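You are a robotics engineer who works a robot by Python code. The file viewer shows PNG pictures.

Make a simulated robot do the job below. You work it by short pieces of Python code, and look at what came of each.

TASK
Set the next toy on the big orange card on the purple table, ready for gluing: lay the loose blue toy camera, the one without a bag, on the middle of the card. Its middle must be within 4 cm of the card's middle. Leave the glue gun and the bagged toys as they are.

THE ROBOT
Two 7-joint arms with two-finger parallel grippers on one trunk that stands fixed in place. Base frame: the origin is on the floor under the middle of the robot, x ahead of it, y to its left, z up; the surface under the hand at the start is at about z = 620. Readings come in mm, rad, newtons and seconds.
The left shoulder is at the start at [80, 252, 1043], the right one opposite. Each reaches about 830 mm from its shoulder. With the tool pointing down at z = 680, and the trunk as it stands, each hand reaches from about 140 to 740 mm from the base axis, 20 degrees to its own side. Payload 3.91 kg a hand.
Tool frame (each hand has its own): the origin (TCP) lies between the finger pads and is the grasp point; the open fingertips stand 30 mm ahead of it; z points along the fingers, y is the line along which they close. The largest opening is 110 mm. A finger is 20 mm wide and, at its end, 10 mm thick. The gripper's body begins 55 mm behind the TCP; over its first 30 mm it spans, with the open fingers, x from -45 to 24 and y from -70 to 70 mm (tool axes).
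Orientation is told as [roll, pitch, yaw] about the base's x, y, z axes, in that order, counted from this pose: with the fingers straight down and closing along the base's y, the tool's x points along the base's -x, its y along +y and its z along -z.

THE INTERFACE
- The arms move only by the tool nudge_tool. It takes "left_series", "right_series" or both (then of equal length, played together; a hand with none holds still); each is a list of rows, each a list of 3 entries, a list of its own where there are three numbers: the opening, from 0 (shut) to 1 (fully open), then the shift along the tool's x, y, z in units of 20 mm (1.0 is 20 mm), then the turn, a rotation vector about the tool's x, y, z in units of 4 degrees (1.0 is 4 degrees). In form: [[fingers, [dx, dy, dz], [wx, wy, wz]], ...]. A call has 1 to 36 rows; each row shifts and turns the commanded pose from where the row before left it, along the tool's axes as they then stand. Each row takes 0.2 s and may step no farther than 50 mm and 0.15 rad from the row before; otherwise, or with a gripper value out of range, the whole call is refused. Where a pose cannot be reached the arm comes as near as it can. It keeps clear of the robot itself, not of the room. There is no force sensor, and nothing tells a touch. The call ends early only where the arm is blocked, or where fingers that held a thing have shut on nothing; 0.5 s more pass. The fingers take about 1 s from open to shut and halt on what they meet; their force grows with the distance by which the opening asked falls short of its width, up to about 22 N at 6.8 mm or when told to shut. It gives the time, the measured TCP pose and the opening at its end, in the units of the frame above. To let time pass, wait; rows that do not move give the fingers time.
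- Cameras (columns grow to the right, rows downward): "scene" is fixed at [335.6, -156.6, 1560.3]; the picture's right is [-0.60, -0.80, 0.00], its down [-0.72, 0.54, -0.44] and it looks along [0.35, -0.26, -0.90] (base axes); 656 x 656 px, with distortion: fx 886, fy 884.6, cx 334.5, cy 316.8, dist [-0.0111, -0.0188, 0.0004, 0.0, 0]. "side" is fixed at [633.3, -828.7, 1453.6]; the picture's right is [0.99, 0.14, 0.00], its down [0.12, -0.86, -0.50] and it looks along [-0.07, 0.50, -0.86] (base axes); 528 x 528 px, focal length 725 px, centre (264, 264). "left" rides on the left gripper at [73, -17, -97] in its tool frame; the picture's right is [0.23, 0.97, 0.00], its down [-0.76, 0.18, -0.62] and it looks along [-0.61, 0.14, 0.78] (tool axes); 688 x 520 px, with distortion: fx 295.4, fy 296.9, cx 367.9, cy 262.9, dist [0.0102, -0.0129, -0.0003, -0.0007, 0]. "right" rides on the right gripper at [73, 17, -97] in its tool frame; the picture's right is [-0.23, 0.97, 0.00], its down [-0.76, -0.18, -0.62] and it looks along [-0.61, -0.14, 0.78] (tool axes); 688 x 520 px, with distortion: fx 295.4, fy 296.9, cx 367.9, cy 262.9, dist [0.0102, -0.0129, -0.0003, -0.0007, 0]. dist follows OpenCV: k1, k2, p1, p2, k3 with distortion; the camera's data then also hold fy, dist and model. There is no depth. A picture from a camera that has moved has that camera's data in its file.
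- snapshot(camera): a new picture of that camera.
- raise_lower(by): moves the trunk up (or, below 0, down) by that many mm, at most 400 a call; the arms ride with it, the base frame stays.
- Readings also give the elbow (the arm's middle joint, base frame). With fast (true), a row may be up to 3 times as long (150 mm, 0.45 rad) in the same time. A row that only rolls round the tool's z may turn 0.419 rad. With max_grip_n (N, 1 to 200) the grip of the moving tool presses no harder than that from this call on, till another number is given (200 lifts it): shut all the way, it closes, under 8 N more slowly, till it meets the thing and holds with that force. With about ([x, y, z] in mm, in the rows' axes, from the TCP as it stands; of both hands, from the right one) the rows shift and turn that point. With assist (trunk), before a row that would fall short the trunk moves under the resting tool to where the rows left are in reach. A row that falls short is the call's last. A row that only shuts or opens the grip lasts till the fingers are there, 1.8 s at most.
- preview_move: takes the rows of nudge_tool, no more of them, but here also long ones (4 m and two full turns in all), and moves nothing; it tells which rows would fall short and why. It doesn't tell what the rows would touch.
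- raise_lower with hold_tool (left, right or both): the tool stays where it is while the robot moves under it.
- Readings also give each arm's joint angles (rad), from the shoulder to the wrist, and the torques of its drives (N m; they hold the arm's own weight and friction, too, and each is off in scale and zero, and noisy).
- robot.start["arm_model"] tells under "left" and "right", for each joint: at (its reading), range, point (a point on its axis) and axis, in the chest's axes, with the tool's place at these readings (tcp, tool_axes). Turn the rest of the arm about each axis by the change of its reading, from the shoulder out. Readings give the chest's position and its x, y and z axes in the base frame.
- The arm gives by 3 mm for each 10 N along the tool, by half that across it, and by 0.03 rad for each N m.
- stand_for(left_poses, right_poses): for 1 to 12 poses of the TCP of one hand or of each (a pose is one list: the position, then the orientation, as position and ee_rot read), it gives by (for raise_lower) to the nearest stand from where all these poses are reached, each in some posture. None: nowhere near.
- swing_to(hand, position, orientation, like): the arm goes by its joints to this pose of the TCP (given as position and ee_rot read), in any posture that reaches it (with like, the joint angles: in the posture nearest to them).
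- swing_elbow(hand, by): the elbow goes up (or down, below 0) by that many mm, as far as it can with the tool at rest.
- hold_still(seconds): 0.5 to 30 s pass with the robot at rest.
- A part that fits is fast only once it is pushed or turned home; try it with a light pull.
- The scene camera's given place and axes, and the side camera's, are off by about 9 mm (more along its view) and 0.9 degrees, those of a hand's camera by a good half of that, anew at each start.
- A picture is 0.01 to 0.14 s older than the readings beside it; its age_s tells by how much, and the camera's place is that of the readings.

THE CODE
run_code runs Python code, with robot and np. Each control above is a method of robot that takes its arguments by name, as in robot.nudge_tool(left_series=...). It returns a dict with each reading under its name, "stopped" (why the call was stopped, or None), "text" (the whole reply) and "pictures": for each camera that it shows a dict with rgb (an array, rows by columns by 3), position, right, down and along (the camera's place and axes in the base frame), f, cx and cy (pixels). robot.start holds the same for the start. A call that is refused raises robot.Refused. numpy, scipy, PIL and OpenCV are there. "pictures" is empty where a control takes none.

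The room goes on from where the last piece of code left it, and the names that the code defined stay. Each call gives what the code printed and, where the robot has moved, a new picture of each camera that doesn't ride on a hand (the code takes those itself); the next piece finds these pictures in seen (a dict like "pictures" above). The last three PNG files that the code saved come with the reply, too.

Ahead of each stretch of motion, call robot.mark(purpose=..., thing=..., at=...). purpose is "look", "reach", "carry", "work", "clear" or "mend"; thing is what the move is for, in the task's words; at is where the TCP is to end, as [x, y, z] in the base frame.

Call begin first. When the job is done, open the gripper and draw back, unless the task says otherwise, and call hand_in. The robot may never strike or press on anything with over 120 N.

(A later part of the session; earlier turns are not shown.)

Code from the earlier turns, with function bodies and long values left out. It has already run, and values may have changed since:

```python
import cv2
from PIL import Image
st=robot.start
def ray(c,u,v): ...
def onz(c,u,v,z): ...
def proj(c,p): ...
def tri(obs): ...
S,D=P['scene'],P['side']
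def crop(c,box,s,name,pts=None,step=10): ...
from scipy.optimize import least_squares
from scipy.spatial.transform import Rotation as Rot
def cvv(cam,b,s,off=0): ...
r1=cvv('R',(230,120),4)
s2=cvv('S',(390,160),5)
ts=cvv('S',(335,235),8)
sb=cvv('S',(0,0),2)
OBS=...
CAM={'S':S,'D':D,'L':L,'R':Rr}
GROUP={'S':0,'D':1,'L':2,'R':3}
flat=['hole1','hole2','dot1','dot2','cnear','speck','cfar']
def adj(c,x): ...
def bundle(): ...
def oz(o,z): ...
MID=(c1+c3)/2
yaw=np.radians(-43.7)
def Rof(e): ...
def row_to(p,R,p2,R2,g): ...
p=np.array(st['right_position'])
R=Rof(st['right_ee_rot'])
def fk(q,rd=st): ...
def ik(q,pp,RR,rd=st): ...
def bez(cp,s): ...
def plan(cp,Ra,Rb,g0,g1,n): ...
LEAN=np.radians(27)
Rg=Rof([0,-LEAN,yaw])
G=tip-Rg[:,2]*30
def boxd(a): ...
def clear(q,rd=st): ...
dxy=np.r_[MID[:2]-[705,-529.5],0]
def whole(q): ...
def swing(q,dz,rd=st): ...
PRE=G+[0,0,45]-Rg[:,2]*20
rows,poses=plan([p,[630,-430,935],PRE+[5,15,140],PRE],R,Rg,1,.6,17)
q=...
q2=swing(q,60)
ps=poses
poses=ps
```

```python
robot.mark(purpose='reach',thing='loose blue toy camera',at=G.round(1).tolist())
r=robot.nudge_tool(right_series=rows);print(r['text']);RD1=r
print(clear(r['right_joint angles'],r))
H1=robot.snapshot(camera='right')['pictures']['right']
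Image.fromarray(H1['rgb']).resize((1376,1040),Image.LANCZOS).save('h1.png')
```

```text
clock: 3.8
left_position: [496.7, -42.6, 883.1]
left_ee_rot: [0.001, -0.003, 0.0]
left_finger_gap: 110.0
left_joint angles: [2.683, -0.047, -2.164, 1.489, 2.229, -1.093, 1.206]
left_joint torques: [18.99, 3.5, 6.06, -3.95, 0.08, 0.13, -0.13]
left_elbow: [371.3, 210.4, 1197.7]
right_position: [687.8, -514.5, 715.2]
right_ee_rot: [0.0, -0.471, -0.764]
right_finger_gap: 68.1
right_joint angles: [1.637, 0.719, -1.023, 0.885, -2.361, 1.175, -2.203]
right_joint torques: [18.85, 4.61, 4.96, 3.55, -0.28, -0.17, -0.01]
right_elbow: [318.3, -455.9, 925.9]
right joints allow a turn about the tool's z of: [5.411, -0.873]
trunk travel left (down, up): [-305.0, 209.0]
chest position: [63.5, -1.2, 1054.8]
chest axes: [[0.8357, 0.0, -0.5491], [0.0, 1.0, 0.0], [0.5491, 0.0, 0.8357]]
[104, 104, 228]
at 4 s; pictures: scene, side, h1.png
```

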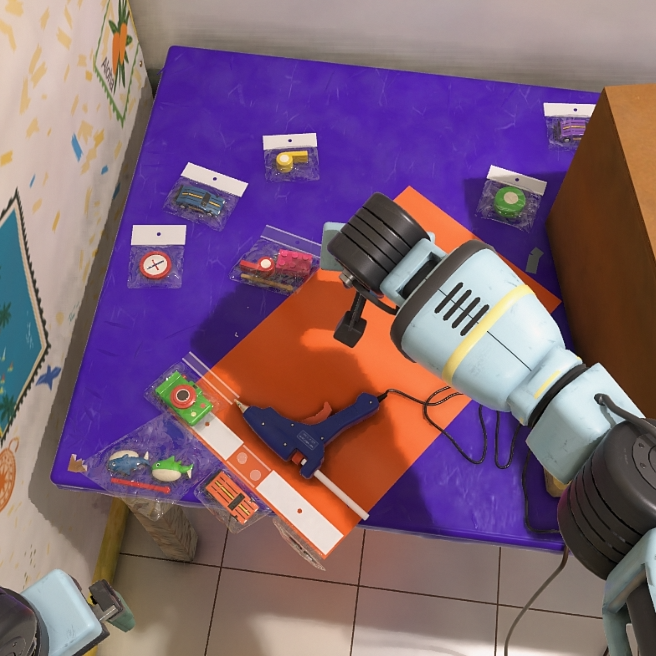

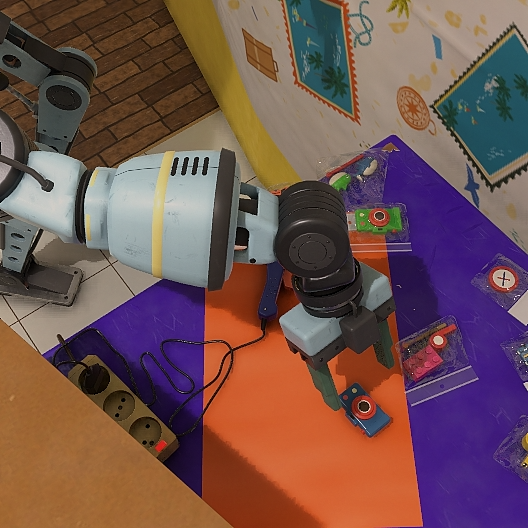

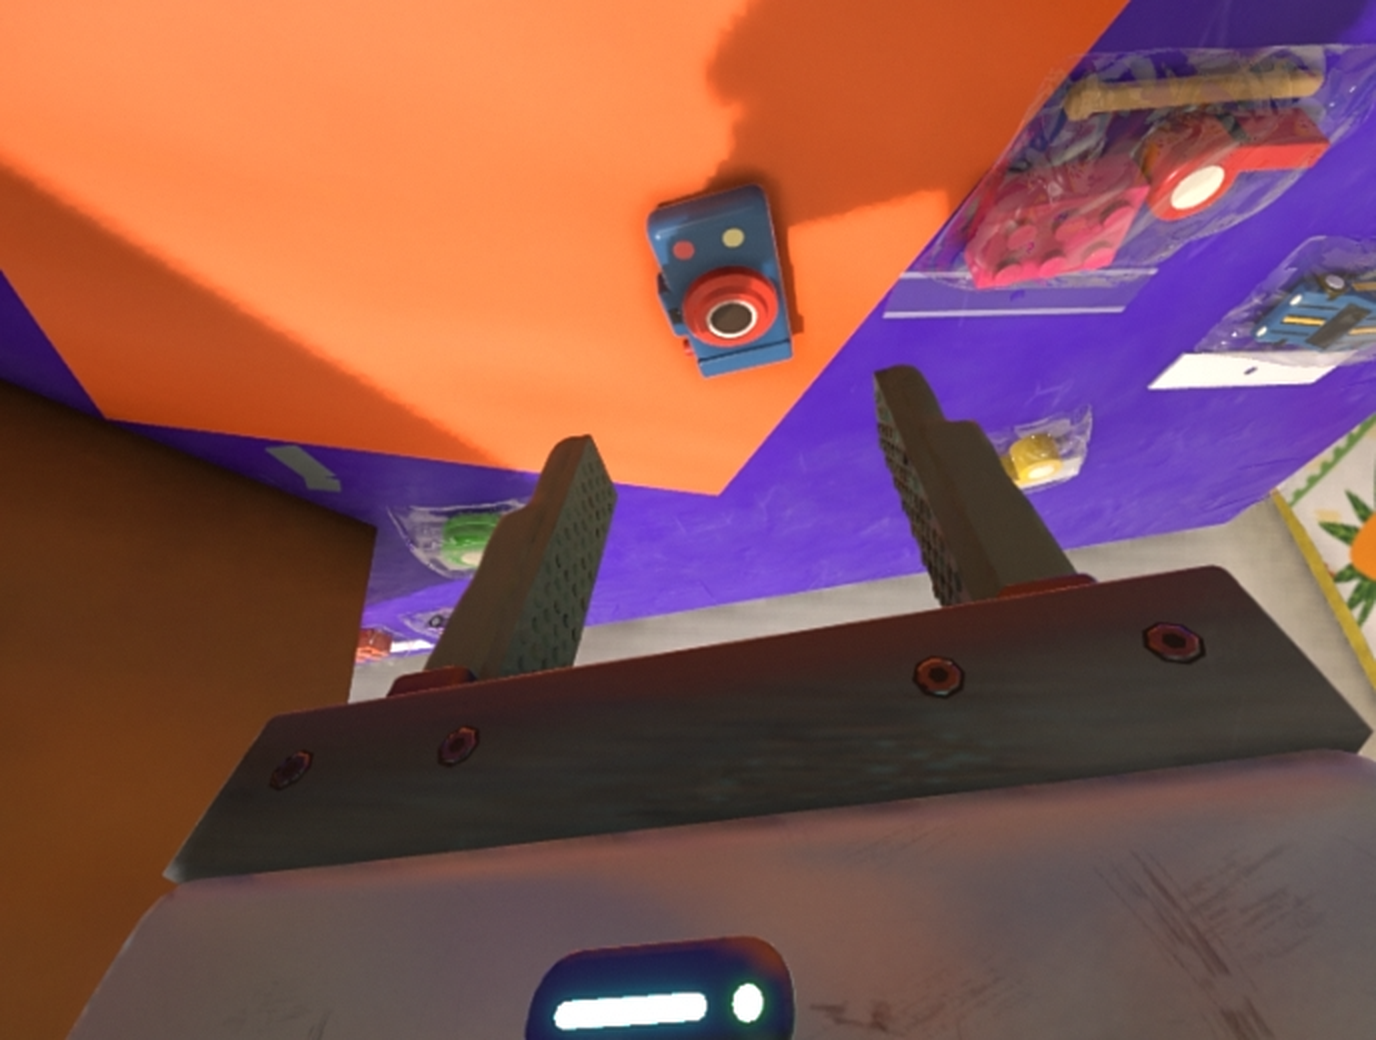

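```python
CAM['H']=H1;GROUP['H']=3;hb=cvv('H',(0,0),2)
OBS['lens'].append(hb(731,318));OBS['yellow'].append(hb(733,237.5));OBS['pink'].append(hb(683,250));OBS['cfar'].append(hb(719,495))
OBS['whistle'].append(hb(1197,188))
OBS['cright']=[s2(861,707),hb(105,418)];flat.append('cright')
OBS['ywh']=[sb(568,321),hb(1043,471)]
OBS['carhole']=[sb(430,357),hb(1251,370)]
X,CS,PT=bundle();ZT=X[24]
pc=np.array(RD1['right_position']);Rc=Rof(RD1['right_ee_rot'])
tips=np.array([pc+Rc@[x,y,30] for x in(-10,10) for y in (-44,-34,34,44)])
crop(CS['H'],(240,80,520,330),4,'h1c.png',pts=proj(CS['H'],tips),step=20)
d2=dict(CS['D']);d2['rgb']=seen['side']['rgb']
crop(d2,(290,320,420,450),8,'d2.png',pts=proj(d2,tips))
```

```text
cost 22.94955417390942 n 196 table 618.7406911686771 2.5205586645564337
[[ 0.95 -0.71  0.22  0.65  2.78  0.28]
 [ 0.66 -0.16  0.4  -0.1  -0.59 -0.15]
 [-0.3   0.53 -0.29  0.05  0.63 -2.66]
 [ 0.07  0.1   0.06 -0.34 -0.48  0.49]]
A [ 577.2 -423.5  638.8] [1.4 1.5 2.4] [0.1, 0.2, 0.5, 0.3]
B [ 576.  -354.8  641.4] [1.5 1.7 2.5] [0.1, 0.2, 0.2, 0.1]
C [ 607.3 -337.9  642.5] [1.5 1.7 2.5] [0.1, 0.2, 0.2, 0.2]
D [ 593.5 -318.1  644.8] [1.5 1.7 2.5] [0.1, 0.2, 0.2, 0.1]
E [ 627.1 -313.   644. ] [1.6 1.8 2.5] [0.1, 0.0, 0.0, 0.1]
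hole1 [ 531.4 -291.1  619.3] [1.6 1.8 2.6] [0.2, 0.1, 0.1]
hole2 [ 672.  -267.2  619.7] [1.7 1.9 2.6] [0.1, 0.2, 0.2]
dot1 [ 592.5 -276.3  618.4] [1.7 1.8 2.6] [0.0, 0.1, 0.0]
dot2 [ 616.7 -275.9  619. ] [1.7 1.8 2.6] [0.2, 0.1, 0.3]
cnear [ 475.3 -281.4  617. ] [1.7 1.8 2.6] [0.2, 0.3, 0.5, 0.2]
glens [ 710.2 -262.6  637.2] [1.8 1.9 2.6] [0.0, 0.0, 0.0]
speck [ 744.1 -356.1  618.3] [1.7 1.8 2.5] [0.1, 0.3, 0.1, 0.2]
lens [ 708.9 -531.8  635.7] [1.3 1.5 2.5] [0.2, 0.2, 0.2, 0.2]
yellow [ 696.5 -511.6  630.3] [1.3 1.5 2.5] [0.2, 0.1, 0.2, 0.1]
pink [ 686.8 -521.7  630.3] [1.3 1.5 2.5] [0.2, 0.0, 0.2, 0.1]
cfar [ 784.2 -653.4  619. ] [1.3 1.7 2.5] [0.2, 0.2, 0.2]
switch [ 486.6 -615.1  651.9] [1.2 1.3 2.7] [0.1, 0.1]
yoyo [ 684.7 -734.3  638.2] [1.6 2.2 3.5] [0.1, 0.2]
compass [ 876.7 -330.5  625.2] [2.  2.  2.8] [0.2, 0.2]
whistle [ 793.  -435.3  634.5] [1.6 1.7 2.4] [0.1, 0.3, 0.5, 0.1]
cross [ 543.1 -476.4  622. ] [1.3 1.5 2.6] [0.7, 0.6, 0.5]
floor1 [ 663.3 -209.6    0.1] [3.3 3.  2. ] [0.2, 0.3]
floor2 [ 495.6 -379.    -0.6] [3.  2.8 2. ] [0.3, 0.3]
cright [ 544.7 -694.3  618.8] [1.  1.6 2.6] [0.3, 0.2]
ywh [ 901.4 -541.5  636. ] [1.9 1.8 2.4] [0.4, 0.3]
carhole [ 941.8 -460.2  618.8] [2.1 1.9 2.5] [0.3, 0.2]
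at 4 s; pictures: h1c.png, d2.png
```

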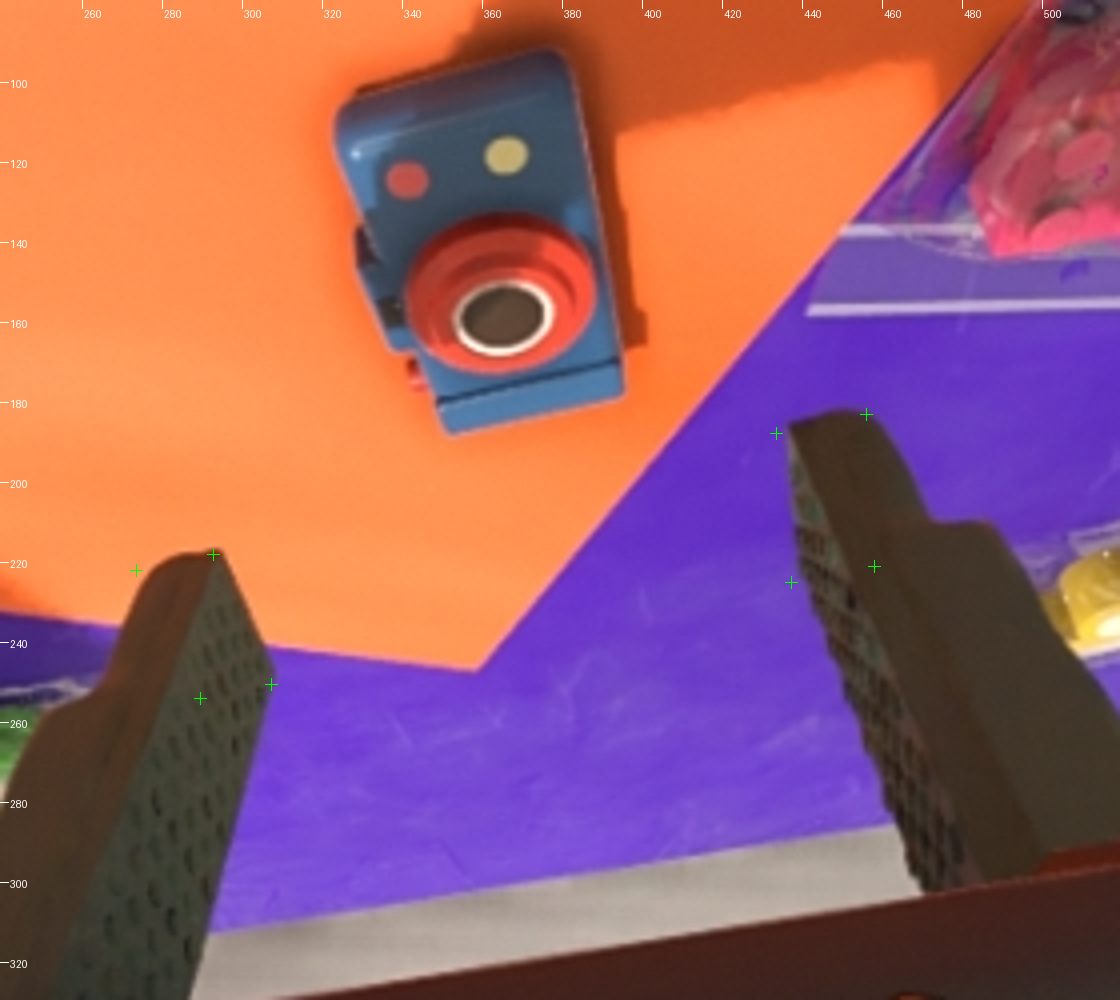

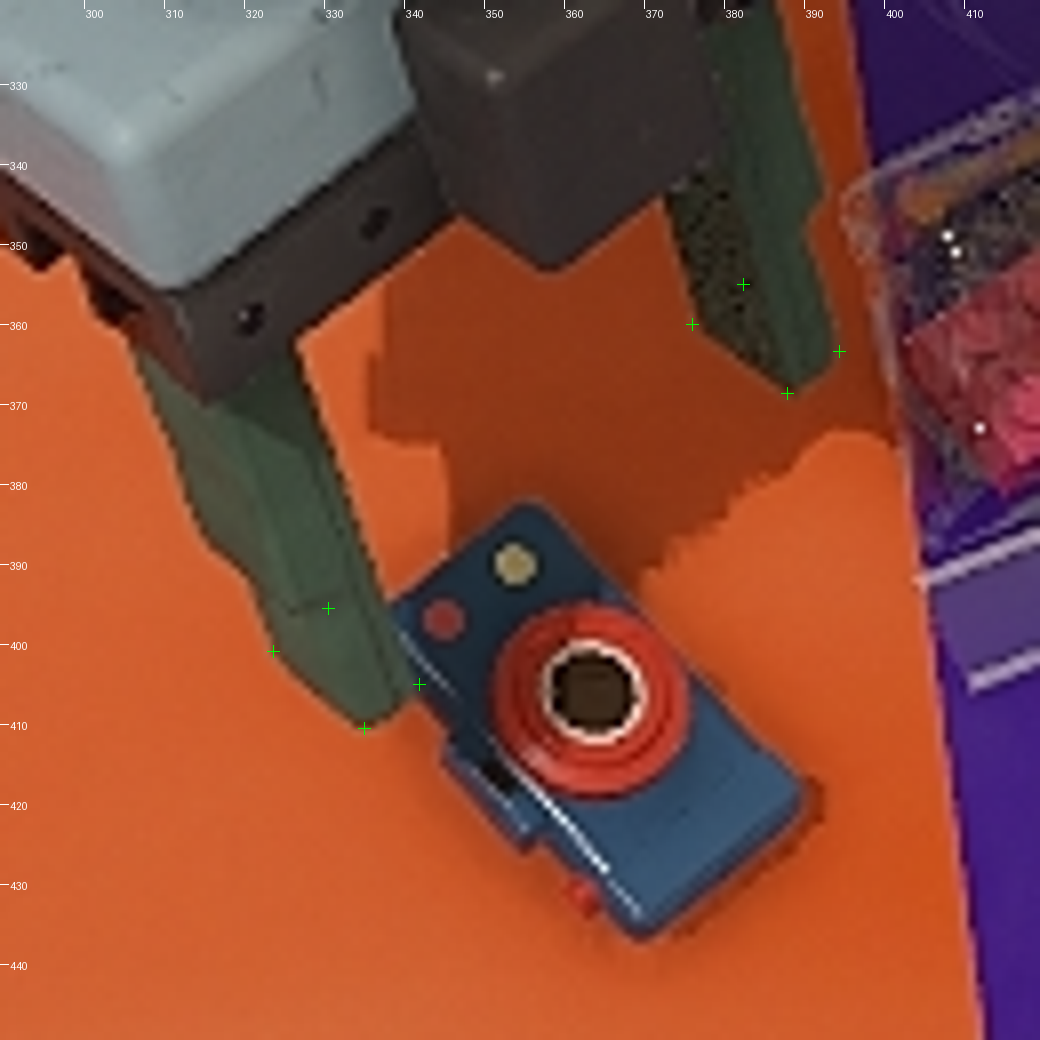

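```python
hc=cvv('H',(240,80),4);dd=cvv('D',(290,320),8)
KN=[(hc(221,548),pc+Rc@[10,-34,30],1.5),(hc(275,672),pc+Rc@[-10,-34,30],1.5),(hc(787,424),pc+Rc@[10,34,30],1.5),
    (r1(106,422),p+R@[10,-55,30],1.5),(r1(170,541),p+R@[-10,-55,30],1.5),(r1(1014,226),p+R@[10,55,30],1.5),
    (dd(785,392),pc+Rc@[-10,34,30],1),(dd(696,330),pc+Rc@[10,34,30],1),(dd(418,692),pc+Rc@[-10,-34,30],1)]
def bundle2():
    names=list(OBS);x0=np.r_[X[:25],np.ravel([PT[n] for n in names])]
    sig=np.r_[[5,5,8,.012,.012,.012]*2,[3,3,4,.007,.007,.007]*2]
    def res(x):
        cs={k:adj(CAM[k],x[6*GROUP[k]:6*GROUP[k]+6]) for k in CAM}
        pts=x[25:].reshape(-1,3);r=[x[:24]/sig]
        for n,pp in zip(names,pts):
            for k,u,v in OBS[n]: r.append((proj(cs[k],pp)[0]-[u,v])/.4)
            if n in flat: r.append([(pp[2]-x[24])/1.0])
            if n.startswith('floor'): r.append([pp[2]/2.0])
        for (k,u,v),pp,s in KN: r.append((proj(cs[k],pp)[0]-[u,v])/s)
        return np.concatenate(r)
    s=least_squares(res,x0,x_scale=np.r_[sig,np.ones(len(x0)-24)],loss='soft_l1',f_scale=2)
    x=s.x;sd=np.sqrt(np.diag(np.linalg.inv(s.jac.T@s.jac)));print(s.cost,x[24],sd[24],s.fun[-18:].round(1));print((x[:24]/sig).reshape(4,6).round(2))
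    return x,{k:adj(CAM[k],x[6*GROUP[k]:6*GROUP[k]+6]) for k in CAM},dict(zip(names,x[25:].reshape(-1,3)))
X,CS,PT=bundle2();ZT=X[24]
for n in ['lens','yellow','pink','cfar','cright','cnear','speck']:print(n,PT[n].round(1))
MID=(PT['cfar']+PT['cnear'])/2;print('MID',MID)
zt=PT['yellow'][2];ua=np.array([np.cos(yaw),np.sin(yaw),0]);va=np.array([-np.sin(yaw),np.cos(yaw),0])
for n,o,z in [('far l',hc(449,435),zt+1),('far r',hc(625,396),zt+1),('near l',hc(335,140),zt-2),('near r',hc(572,85),zt-2),('bump near',hc(358,272),zt-1),('bump far',hc(390,352),zt-1),('button',hc(409,378),zt-5),('S bump',ts(436,265),zt-1),('S bump',ts(428,368),zt-1)]:
    d=oz(o,z)-PT['lens'];print(n,round(d@ua,1),round(d@va,1))
```

```text
25.02386322630328 619.6570922480134 0.8276611744786329 [-0.3  0.2  0.3  1.3 -1.   0.9 -0.7 -1.   0.1  0.1  0.3 -1.5  0.8  0.5
 -0.  -0.3  0.6 -0.6]
[[ 0.89 -0.72  0.31  0.47  2.16  0.09]
 [ 0.99 -0.31  0.42 -0.12 -0.66 -0.1 ]
 [-0.54  0.41 -0.47  0.19  0.52 -2.09]
 [-0.15  0.38 -0.05 -0.04 -0.24  0.2 ]]
lens [ 708.1 -531.9  636.5]
yellow [ 695.7 -511.7  631.2]
pink [ 686.  -521.7  631.2]
cfar [ 783.5 -653.2  619.8]
cright [ 544.3 -694.3  619.8]
cnear [ 474.6 -282.   618.1]
speck [ 743.  -356.3  619.1]
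MID [ 629.02534767 -467.60734402  618.94373732]
far l 28.8 -15.7
far r 28.8 15.8
near l -30.0 -15.6
near r -29.0 16.3
bump near -8.9 -19.6
bump far 8.3 -20.0
button 19.4 -19.8
S bump 8.2 -19.9
S bump -9.6 -20.2
at 4 s; pictures: none, as the robot has not moved
```

```python
TOY=PT['lens'].copy();tip=TOY+4*ua-2*va;tip[2]=ZT+1.8+10*np.sin(LEAN)
G=tip-Rg[:,2]*30;dxy=np.r_[MID[:2]-TOY[:2],0];print(G,G+dxy)
poses=[];whole(RD1['right_joint angles'])
print();whole(swing(RD1['right_joint angles'],60))
```

```text
[ 699.80292264 -526.6529448   652.72719297] [ 620.68884495 -462.40718643  652.72719297]
[ 691. -517.  699.] [ 1.63  0.68 -1.03  0.81 -2.36  1.13 -2.23] [ 325. -443.  922.] [112, 112, 229]
[ 697. -523.  669.] [ 1.64  0.6  -1.03  0.61 -2.35  1.02 -2.3 ] [ 339. -419.  915.] [135, 135, 227]
[ 700. -527.  653.] [ 1.66  0.53 -1.02  0.44 -2.34  0.94 -2.38] [ 351. -398.  915.] [158, 158, 226]
[ 699. -526.  665.] [ 1.65  0.58 -1.02  0.55 -2.35  0.99 -2.33] [ 343. -413.  916.] [142, 142, 226]
[ 687. -516.  687.] [ 1.61  0.69 -1.03  0.82 -2.37  1.11 -2.21] [ 322. -444.  916.] [108, 108, 228]
[ 660. -495.  698.] [ 1.55  0.79 -1.03  1.1  -2.39  1.21 -2.07] [ 295. -472.  914.] [79, 79, 232]
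[ 634. -473.  687.] [ 1.48  0.85 -1.04  1.27 -2.42  1.25 -1.95] [ 276. -486.  907.] [68, 67, 236]
[ 622. -463.  665.] [ 1.43  0.85 -1.05  1.3  -2.44  1.22 -1.89] [ 269. -486.  898.] [67, 64, 238]
[ 621. -462.  653.] [ 1.42  0.84 -1.06  1.28 -2.46  1.2  -1.89] [ 269. -483.  893.] [68, 66, 238]
[ 613. -455.  686.] [ 1.44  0.89 -1.04  1.41 -2.44  1.29 -1.86] [ 263. -495.  906.] [66, 61, 240]
[ 598. -440.  749.] [ 1.49  0.96 -1.01  1.59 -2.38  1.45 -1.82] [ 257. -511.  927.] [74, 69, 245]
[ 591. -432.  783.] [ 1.53  0.99 -0.99  1.67 -2.35  1.53 -1.81] [ 255. -517.  938.] [81, 78, 247]

[ 691. -517.  699.] [ 1.93  0.72 -1.79  0.81 -1.88  0.91 -2.08] [ 341. -451.  978.] [145, 145, 229]
[ 697. -523.  669.] [ 1.86  0.63 -1.76  0.61 -1.82  0.85 -2.18] [ 351. -425.  955.] [151, 151, 227]
[ 700. -527.  653.] [ 1.81  0.55 -1.73  0.44 -1.77  0.81 -2.29] [ 359. -402.  939.] [165, 165, 226]
[ 699. -526.  665.] [ 1.84  0.61 -1.75  0.55 -1.8   0.84 -2.22] [ 354. -418.  951.] [155, 155, 226]
[ 687. -516.  687.] [ 1.91  0.72 -1.8   0.82 -1.89  0.89 -2.05] [ 339. -452.  974.] [140, 140, 228]
[ 660. -495.  698.] [ 1.96  0.83 -1.84  1.1  -1.99  0.95 -1.86] [ 319. -480.  991.] [133, 132, 232]
[ 634. -473.  687.] [ 1.96  0.89 -1.87  1.27 -2.08  0.98 -1.71] [ 306. -493.  992.] [128, 123, 236]
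[ 622. -463.  665.] [ 1.93  0.89 -1.88  1.3  -2.13  0.96 -1.64] [ 304. -493.  983.] [120, 115, 238]
[ 621. -462.  653.] [ 1.9   0.87 -1.88  1.28 -2.14  0.94 -1.63] [ 306. -489.  977.] [116, 112, 238]
[ 613. -455.  686.] [ 1.97  0.93 -1.88  1.41 -2.15  1.02 -1.61] [ 297. -502.  995.] [127, 120, 240]
[ 598. -440.  749.] [ 2.08  1.01 -1.85  1.59 -2.12  1.17 -1.6 ] [ 280. -519. 1022.] [151, 141, 245]
[ 591. -432.  783.] [ 2.15  1.04 -1.84  1.67 -2.09  1.25 -1.6 ] [ 273. -525. 1035.] [164, 154, 247]
at 4 s; pictures: none, as the robot has not moved
```

```python
robot.mark(purpose='reach',thing='loose blue toy camera',at=G.round(1).tolist())
r=robot.swing_elbow(hand='right',by=60);print(r['text']);RD2=r
pc2=np.array(r['right_position']);Rc2=Rof(r['right_ee_rot'])
rows,_=plan([pc2,G+[0,0,25],G],Rc2,Rg,.6,.6,7)
print(robot.preview_move(right_series=rows+[row_to(G,Rg,G-[0,0,3],Rg,.6)])['text'])
whole(r['right_joint angles'])
```

```text
clock: 5.5
left_position: [496.6, -42.6, 883.0]
left_ee_rot: [0.001, -0.003, 0.0]
left_finger_gap: 110.0
left_joint angles: [2.684, -0.047, -2.162, 1.489, 2.231, -1.094, 1.206]
left_joint torques: [19.32, 3.99, 5.87, -4.05, 0.09, 0.0, -0.09]
left_elbow: [371.3, 210.4, 1197.7]
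right_position: [687.8, -514.3, 714.5]
right_ee_rot: [0.0, -0.471, -0.764]
right_finger_gap: 68.1
right_joint angles: [1.929, 0.764, -1.707, 0.89, -1.953, 0.979, -2.053]
right_joint torques: [18.23, 2.12, 5.32, -0.29, -0.17, -0.16, -0.06]
right_elbow: [331.6, -462.2, 982.8]
trunk travel left (down, up): [-305.0, 209.0]
chest position: [63.7, 1.1, 1053.8]
chest axes: [[0.8352, 0.0, -0.55], [0.0, 1.0, 0.0], [0.55, 0.0, 0.8352]]
every row is in reach
[ 691. -517.  699.] [ 1.9   0.73 -1.7   0.81 -1.93  0.94 -2.09] [ 338. -451.  972.] [139, 139, 229]
[ 697. -523.  669.] [ 1.83  0.63 -1.68  0.61 -1.88  0.87 -2.19] [ 350. -426.  951.] [148, 148, 227]
[ 700. -527.  653.] [ 1.79  0.55 -1.65  0.44 -1.83  0.83 -2.29] [ 358. -403.  936.] [163, 163, 226]
[ 699. -526.  665.] [ 1.82  0.61 -1.67  0.55 -1.86  0.86 -2.23] [ 353. -419.  947.] [152, 152, 226]
[ 687. -516.  687.] [ 1.88  0.73 -1.71  0.82 -1.94  0.92 -2.07] [ 336. -453.  968.] [134, 134, 228]
[ 660. -495.  698.] [ 1.92  0.84 -1.75  1.1  -2.04  0.99 -1.88] [ 315. -481.  982.] [125, 124, 232]
[ 634. -473.  687.] [ 1.91  0.9  -1.77  1.27 -2.12  1.02 -1.74] [ 302. -495.  983.] [118, 114, 236]
[ 622. -463.  665.] [ 1.87  0.9  -1.79  1.3  -2.17  1.   -1.67] [ 300. -494.  974.] [110, 106, 238]
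[ 621. -462.  653.] [ 1.85  0.88 -1.79  1.28 -2.18  0.97 -1.66] [ 301. -491.  968.] [106, 103, 238]
[ 613. -455.  686.] [ 1.91  0.94 -1.78  1.41 -2.18  1.06 -1.63] [ 292. -504.  985.] [117, 111, 240]
[ 598. -440.  749.] [ 2.02  1.02 -1.76  1.59 -2.15  1.21 -1.62] [ 277. -520. 1011.] [140, 131, 245]
[ 591. -432.  783.] [ 2.07  1.05 -1.74  1.67 -2.12  1.29 -1.62] [ 270. -526. 1024.] [153, 144, 247]
at 6 s; pictures: scene, side
```

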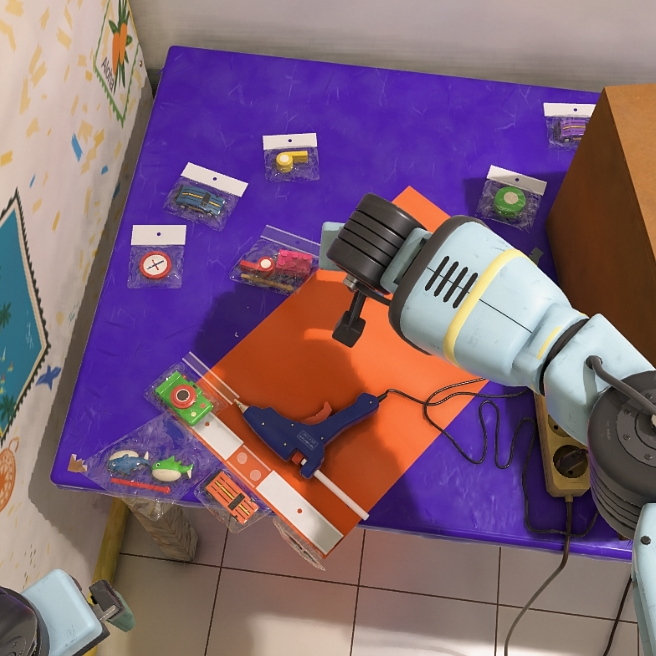

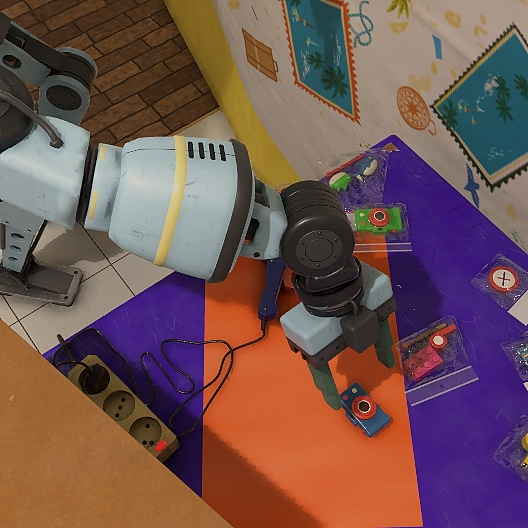

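```python
r=robot.nudge_tool(right_series=rows);RD3=r
def brief(r):print({k:r[k] for k in ['stopped','clock','right_position','right_ee_rot','right_finger_gap','right_elbow','right_joint torques','chest position']},clear(r['right_joint angles'],r))
brief(r);print(G)
def hand(name):
    H=adj(robot.snapshot(camera='right')['pictures']['right'],X[18:24])
    return H
H2=hand('');crop(H2,(240,110,500,350),4,'h2.png',pts=proj(H2,np.array([PT[n] for n in ['lens','yellow','pink']])),step=20)
d2['rgb']=robot.snapshot(camera='side')['pictures']['side']['rgb'];crop(d2,(290,330,430,470),7,'d3.png')
```

```text
{'stopped': None, 'clock': 7.2, 'right_position': [701.2, -526.9, 653.6], 'right_ee_rot': [-0.002, -0.471, -0.762], 'right_finger_gap': 68.1, 'right_elbow': [356.3, -399.0, 934.2], 'right_joint torques': [19.83, 3.17, 2.86, -0.5, -0.23, -0.39, -0.04], 'chest position': [63.6, 1.0, 1053.9]} [168, 168, 227]
[ 699.80292264 -526.6529448   652.72719297]
at 7 s; pictures: scene, side, h2.png, d3.png
```

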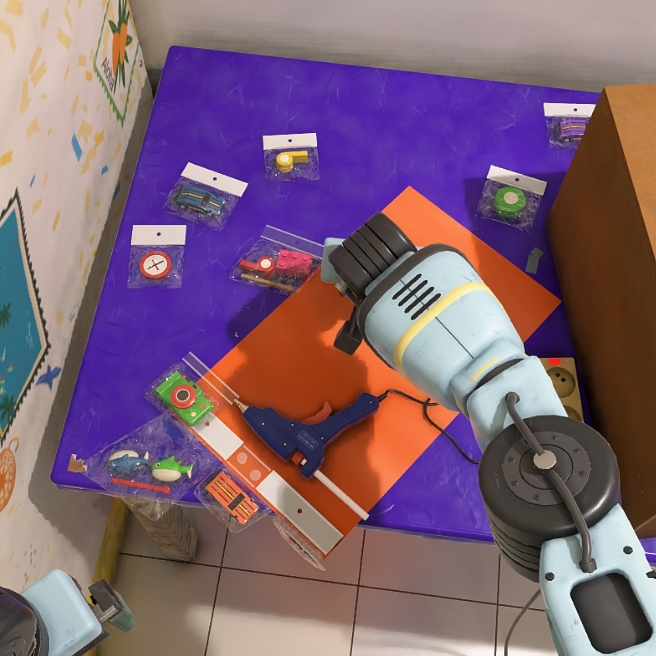

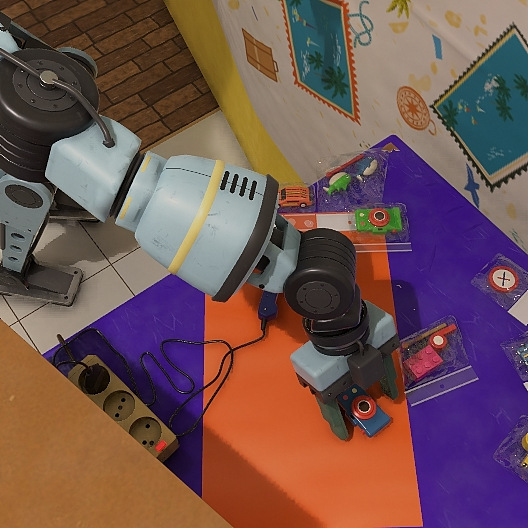

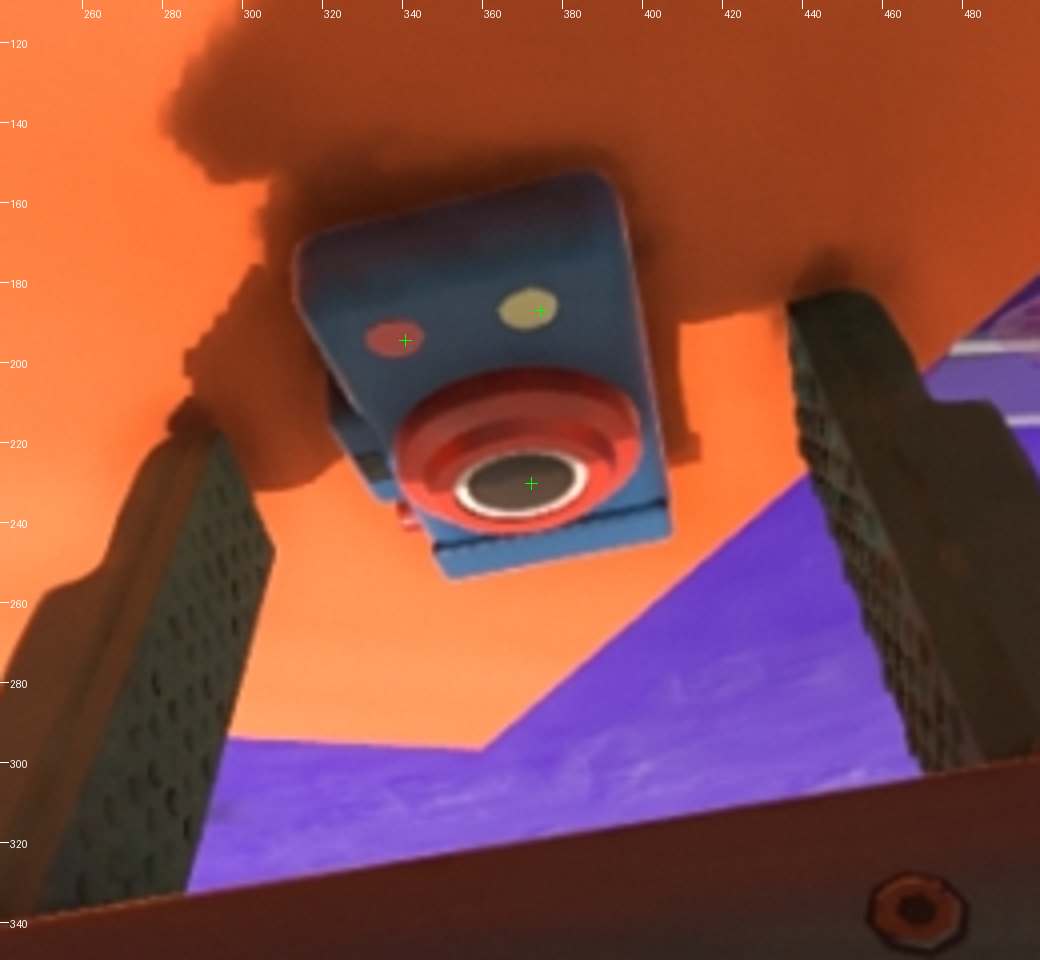

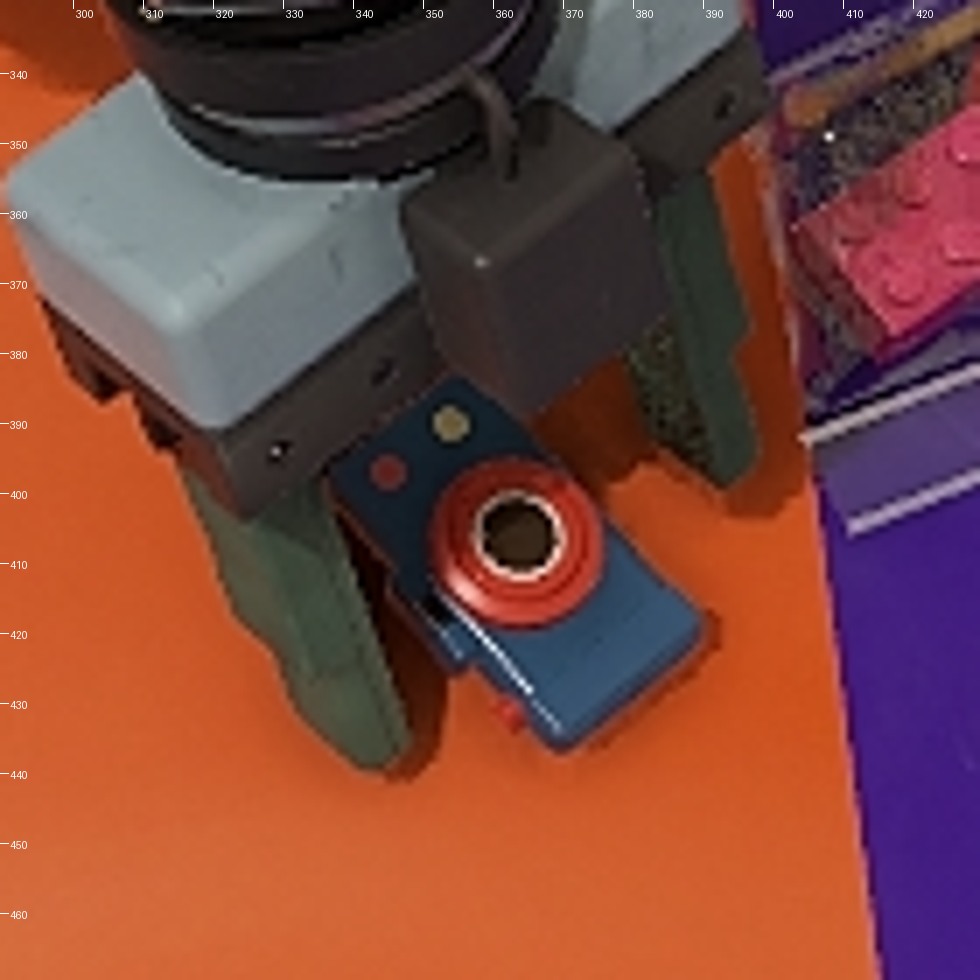

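```python
r=robot.nudge_tool(right_series=[[0,[0,0,0],[0,0,0]]],max_grip_n=12);RD4=r;brief(r)
H3=hand('');crop(H3,(240,110,500,350),4,'h3.png',step=20)
```

```text
{'stopped': None, 'clock': 9.0, 'right_position': [701.3, -526.7, 653.6], 'right_ee_rot': [-0.002, -0.471, -0.762], 'right_finger_gap': 37.0, 'right_elbow': [356.3, -399.0, 934.2], 'right_joint torques': [19.89, 3.29, 2.92, -1.01, -0.17, -0.31, -0.06], 'chest position': [63.6, 1.1, 1053.9]} [168, 168, 227]
at 9 s; pictures: scene, side, h3.png
```

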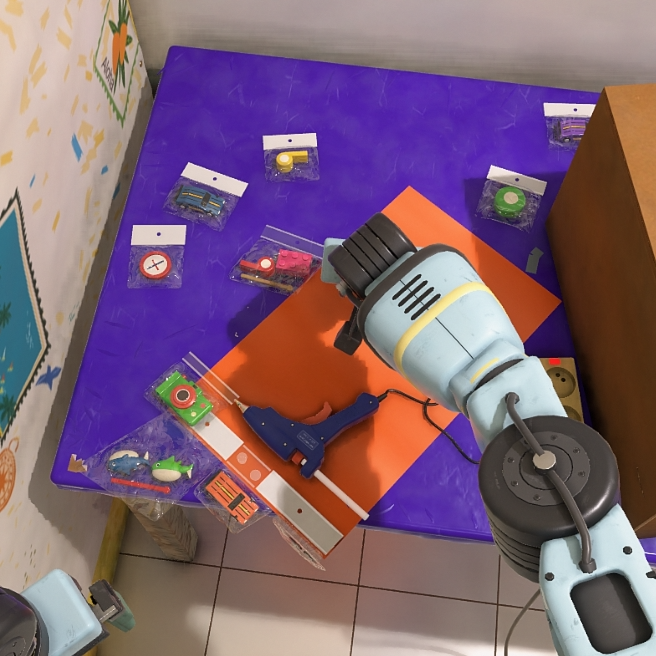

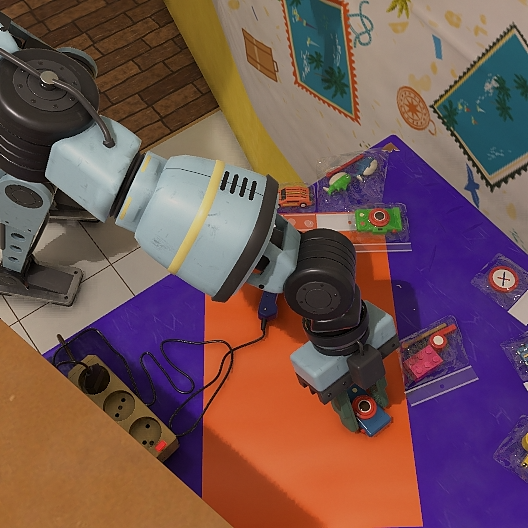

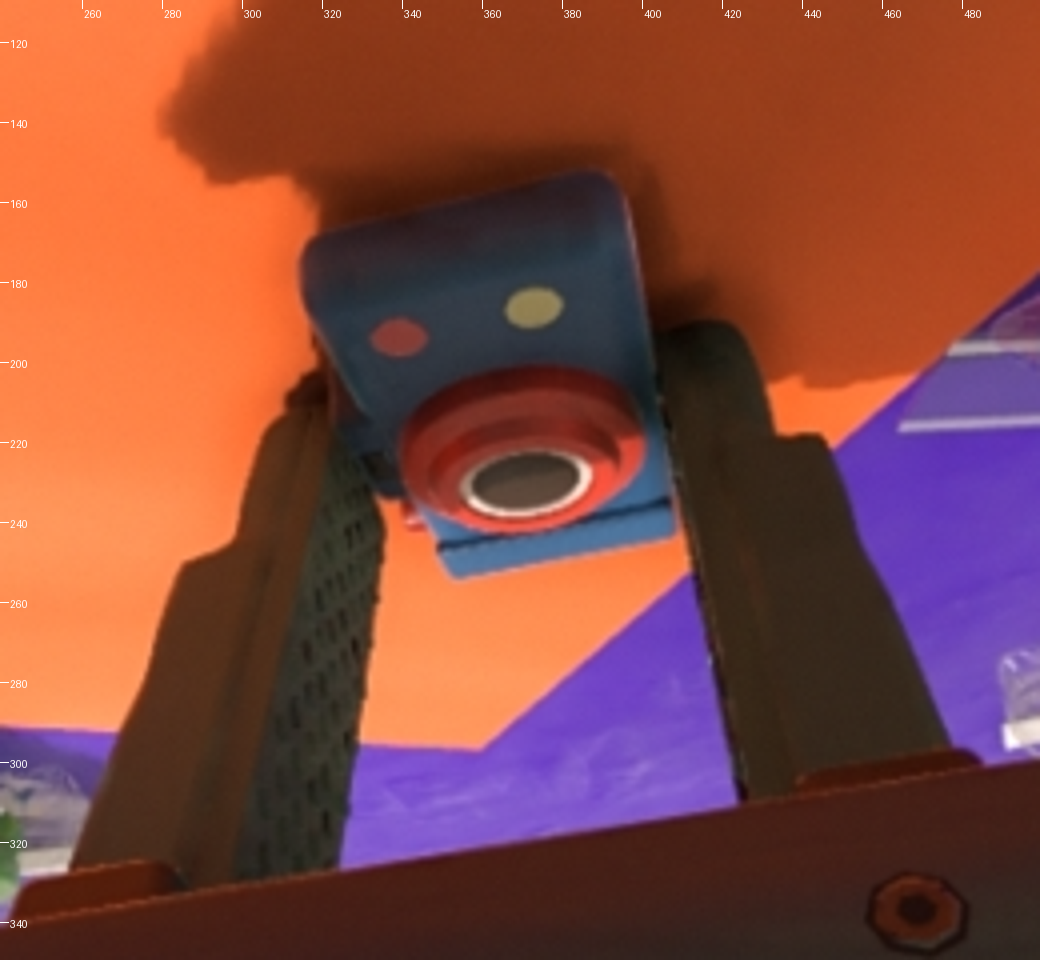

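```python
G0=np.array(RD4['right_position']);G1=G0+dxy
robot.mark(purpose='carry',thing='loose blue toy camera',at=G1.round(1).tolist())
rows,_=plan([G0,G0+[0,0,50],G1+[0,0,50],G1],Rg,Rg,0,0,12)
r=robot.nudge_tool(right_series=rows);RD5=r;brief(r);print(G1)
H4=hand('');crop(H4,(200,40,540,350),3,'h4.png',step=20)
```

```text
{'stopped': None, 'clock': 11.7, 'right_position': [620.9, -461.8, 653.9], 'right_ee_rot': [-0.002, -0.471, -0.764], 'right_finger_gap': 36.9, 'right_elbow': [302.1, -492.3, 967.7], 'right_joint torques': [16.19, 3.0, 5.88, 0.1, -0.33, -0.13, -0.04], 'chest position': [63.7, 1.1, 1053.9]} [105, 102, 240]
[ 622.18592231 -462.45424163  653.6       ]
at 12 s; pictures: scene, side, h4.png
```

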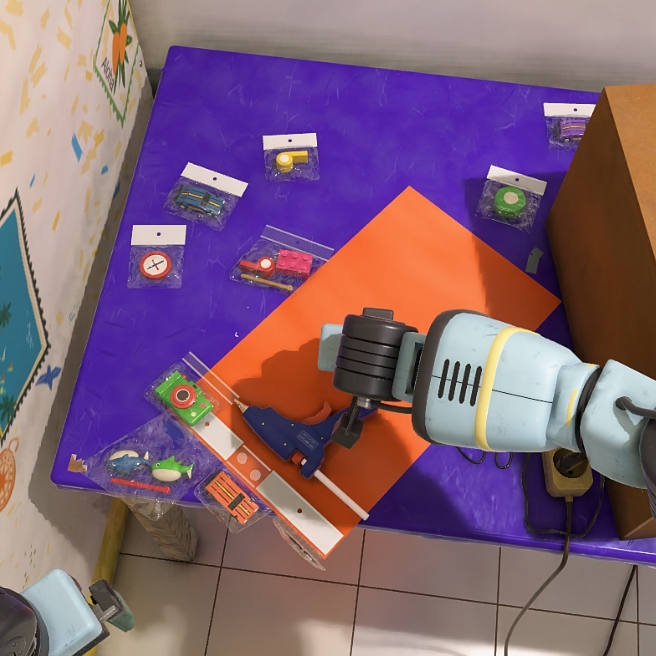

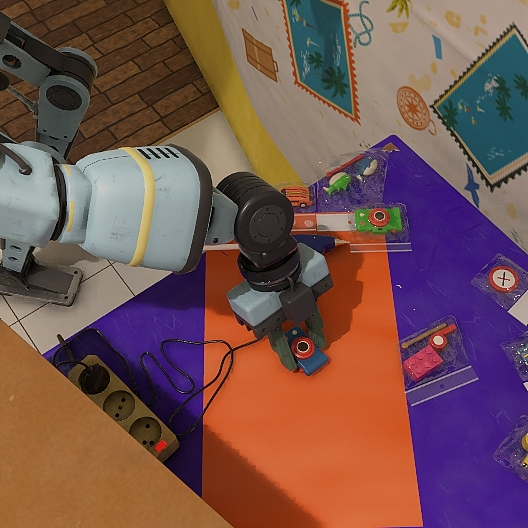

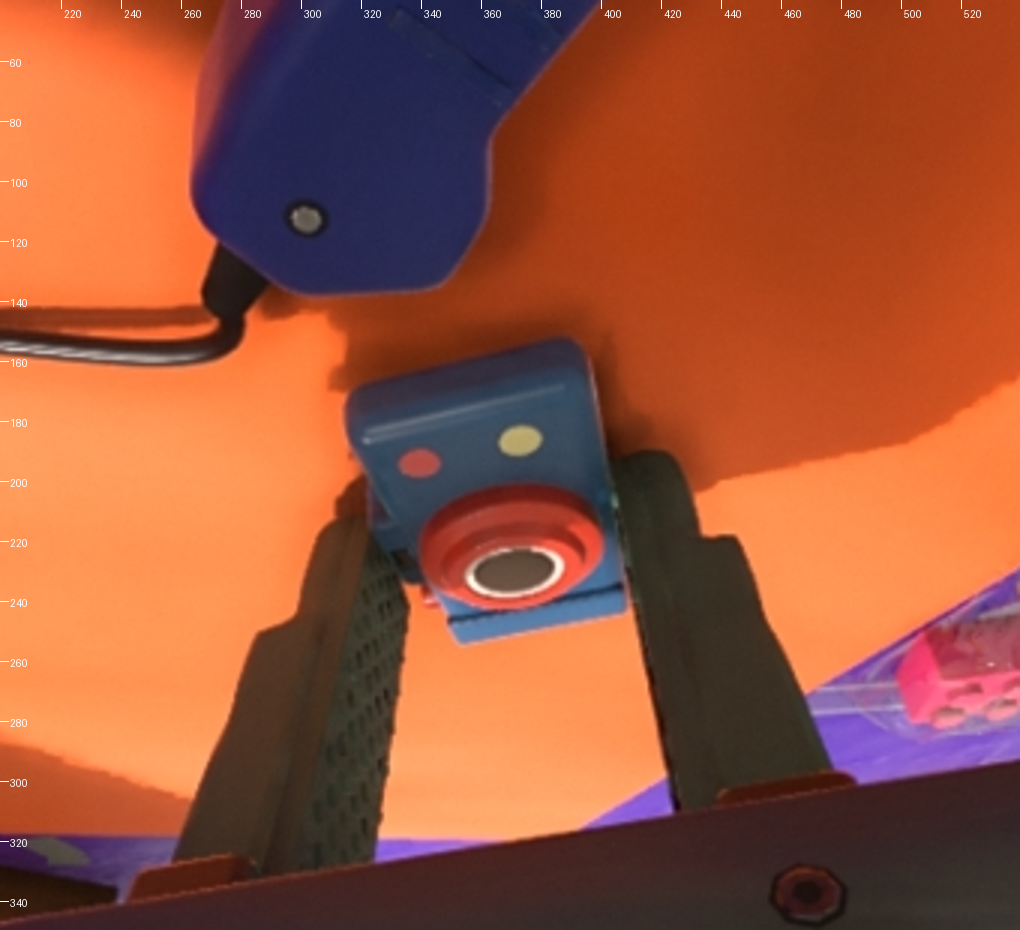

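```python
G2=np.array(RD5['right_position']);UP=G2+[-25,25,170]
robot.mark(purpose='clear',thing='loose blue toy camera',at=UP.round(1).tolist())
rows,ps=plan([G2,G2+[0,0,80],UP],Rg,Rg,.55,.55,10)
for i,rw in enumerate(rows): rw[0]=float(np.interp(i,[3,9],[.55,1]))
r=robot.nudge_tool(right_series=[[.55,[0,0,0],[0,0,0]]]+rows);RD6=r;brief(r)
H5=hand('');crop(H5,(200,20,540,330),3,'h5.png',pts=proj(H5,np.r_[MID[:2],PT['lens'][2]]),step=20)
d2['rgb']=robot.snapshot(camera='side')['pictures']['side']['rgb'];crop(d2,(200,220,400,420),5,'d4.png',pts=proj(d2,np.r_[MID[:2],PT['lens'][2]]),step=20)
s3=robot.snapshot(camera='scene')['pictures']['scene']['rgb']
W=Image.new('RGB',(656+528,656));W.paste(Image.fromarray(np.clip(cv2.absdiff(s3,S['rgb']).astype(int)*3,0,255).astype('uint8')),(0,0));W.paste(Image.fromarray(np.clip(cv2.absdiff(d2['rgb'],D['rgb']).astype(int)*3,0,255).astype('uint8')),(656,0));W.save('diff.png')
```

```text
{'stopped': None, 'clock': 14.5, 'right_position': [596.4, -437.8, 823.2], 'right_ee_rot': [0.005, -0.47, -0.762], 'right_finger_gap': 110.0, 'right_elbow': [267.5, -527.4, 1035.1], 'right_joint torques': [15.57, 0.93, 7.07, 0.63, -0.32, -0.02, -0.04], 'chest position': [63.5, 0.2, 1054.0]} [164, 159, 247]
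at 14 s; pictures: scene, side, h5.png, d4.png, diff.png
```

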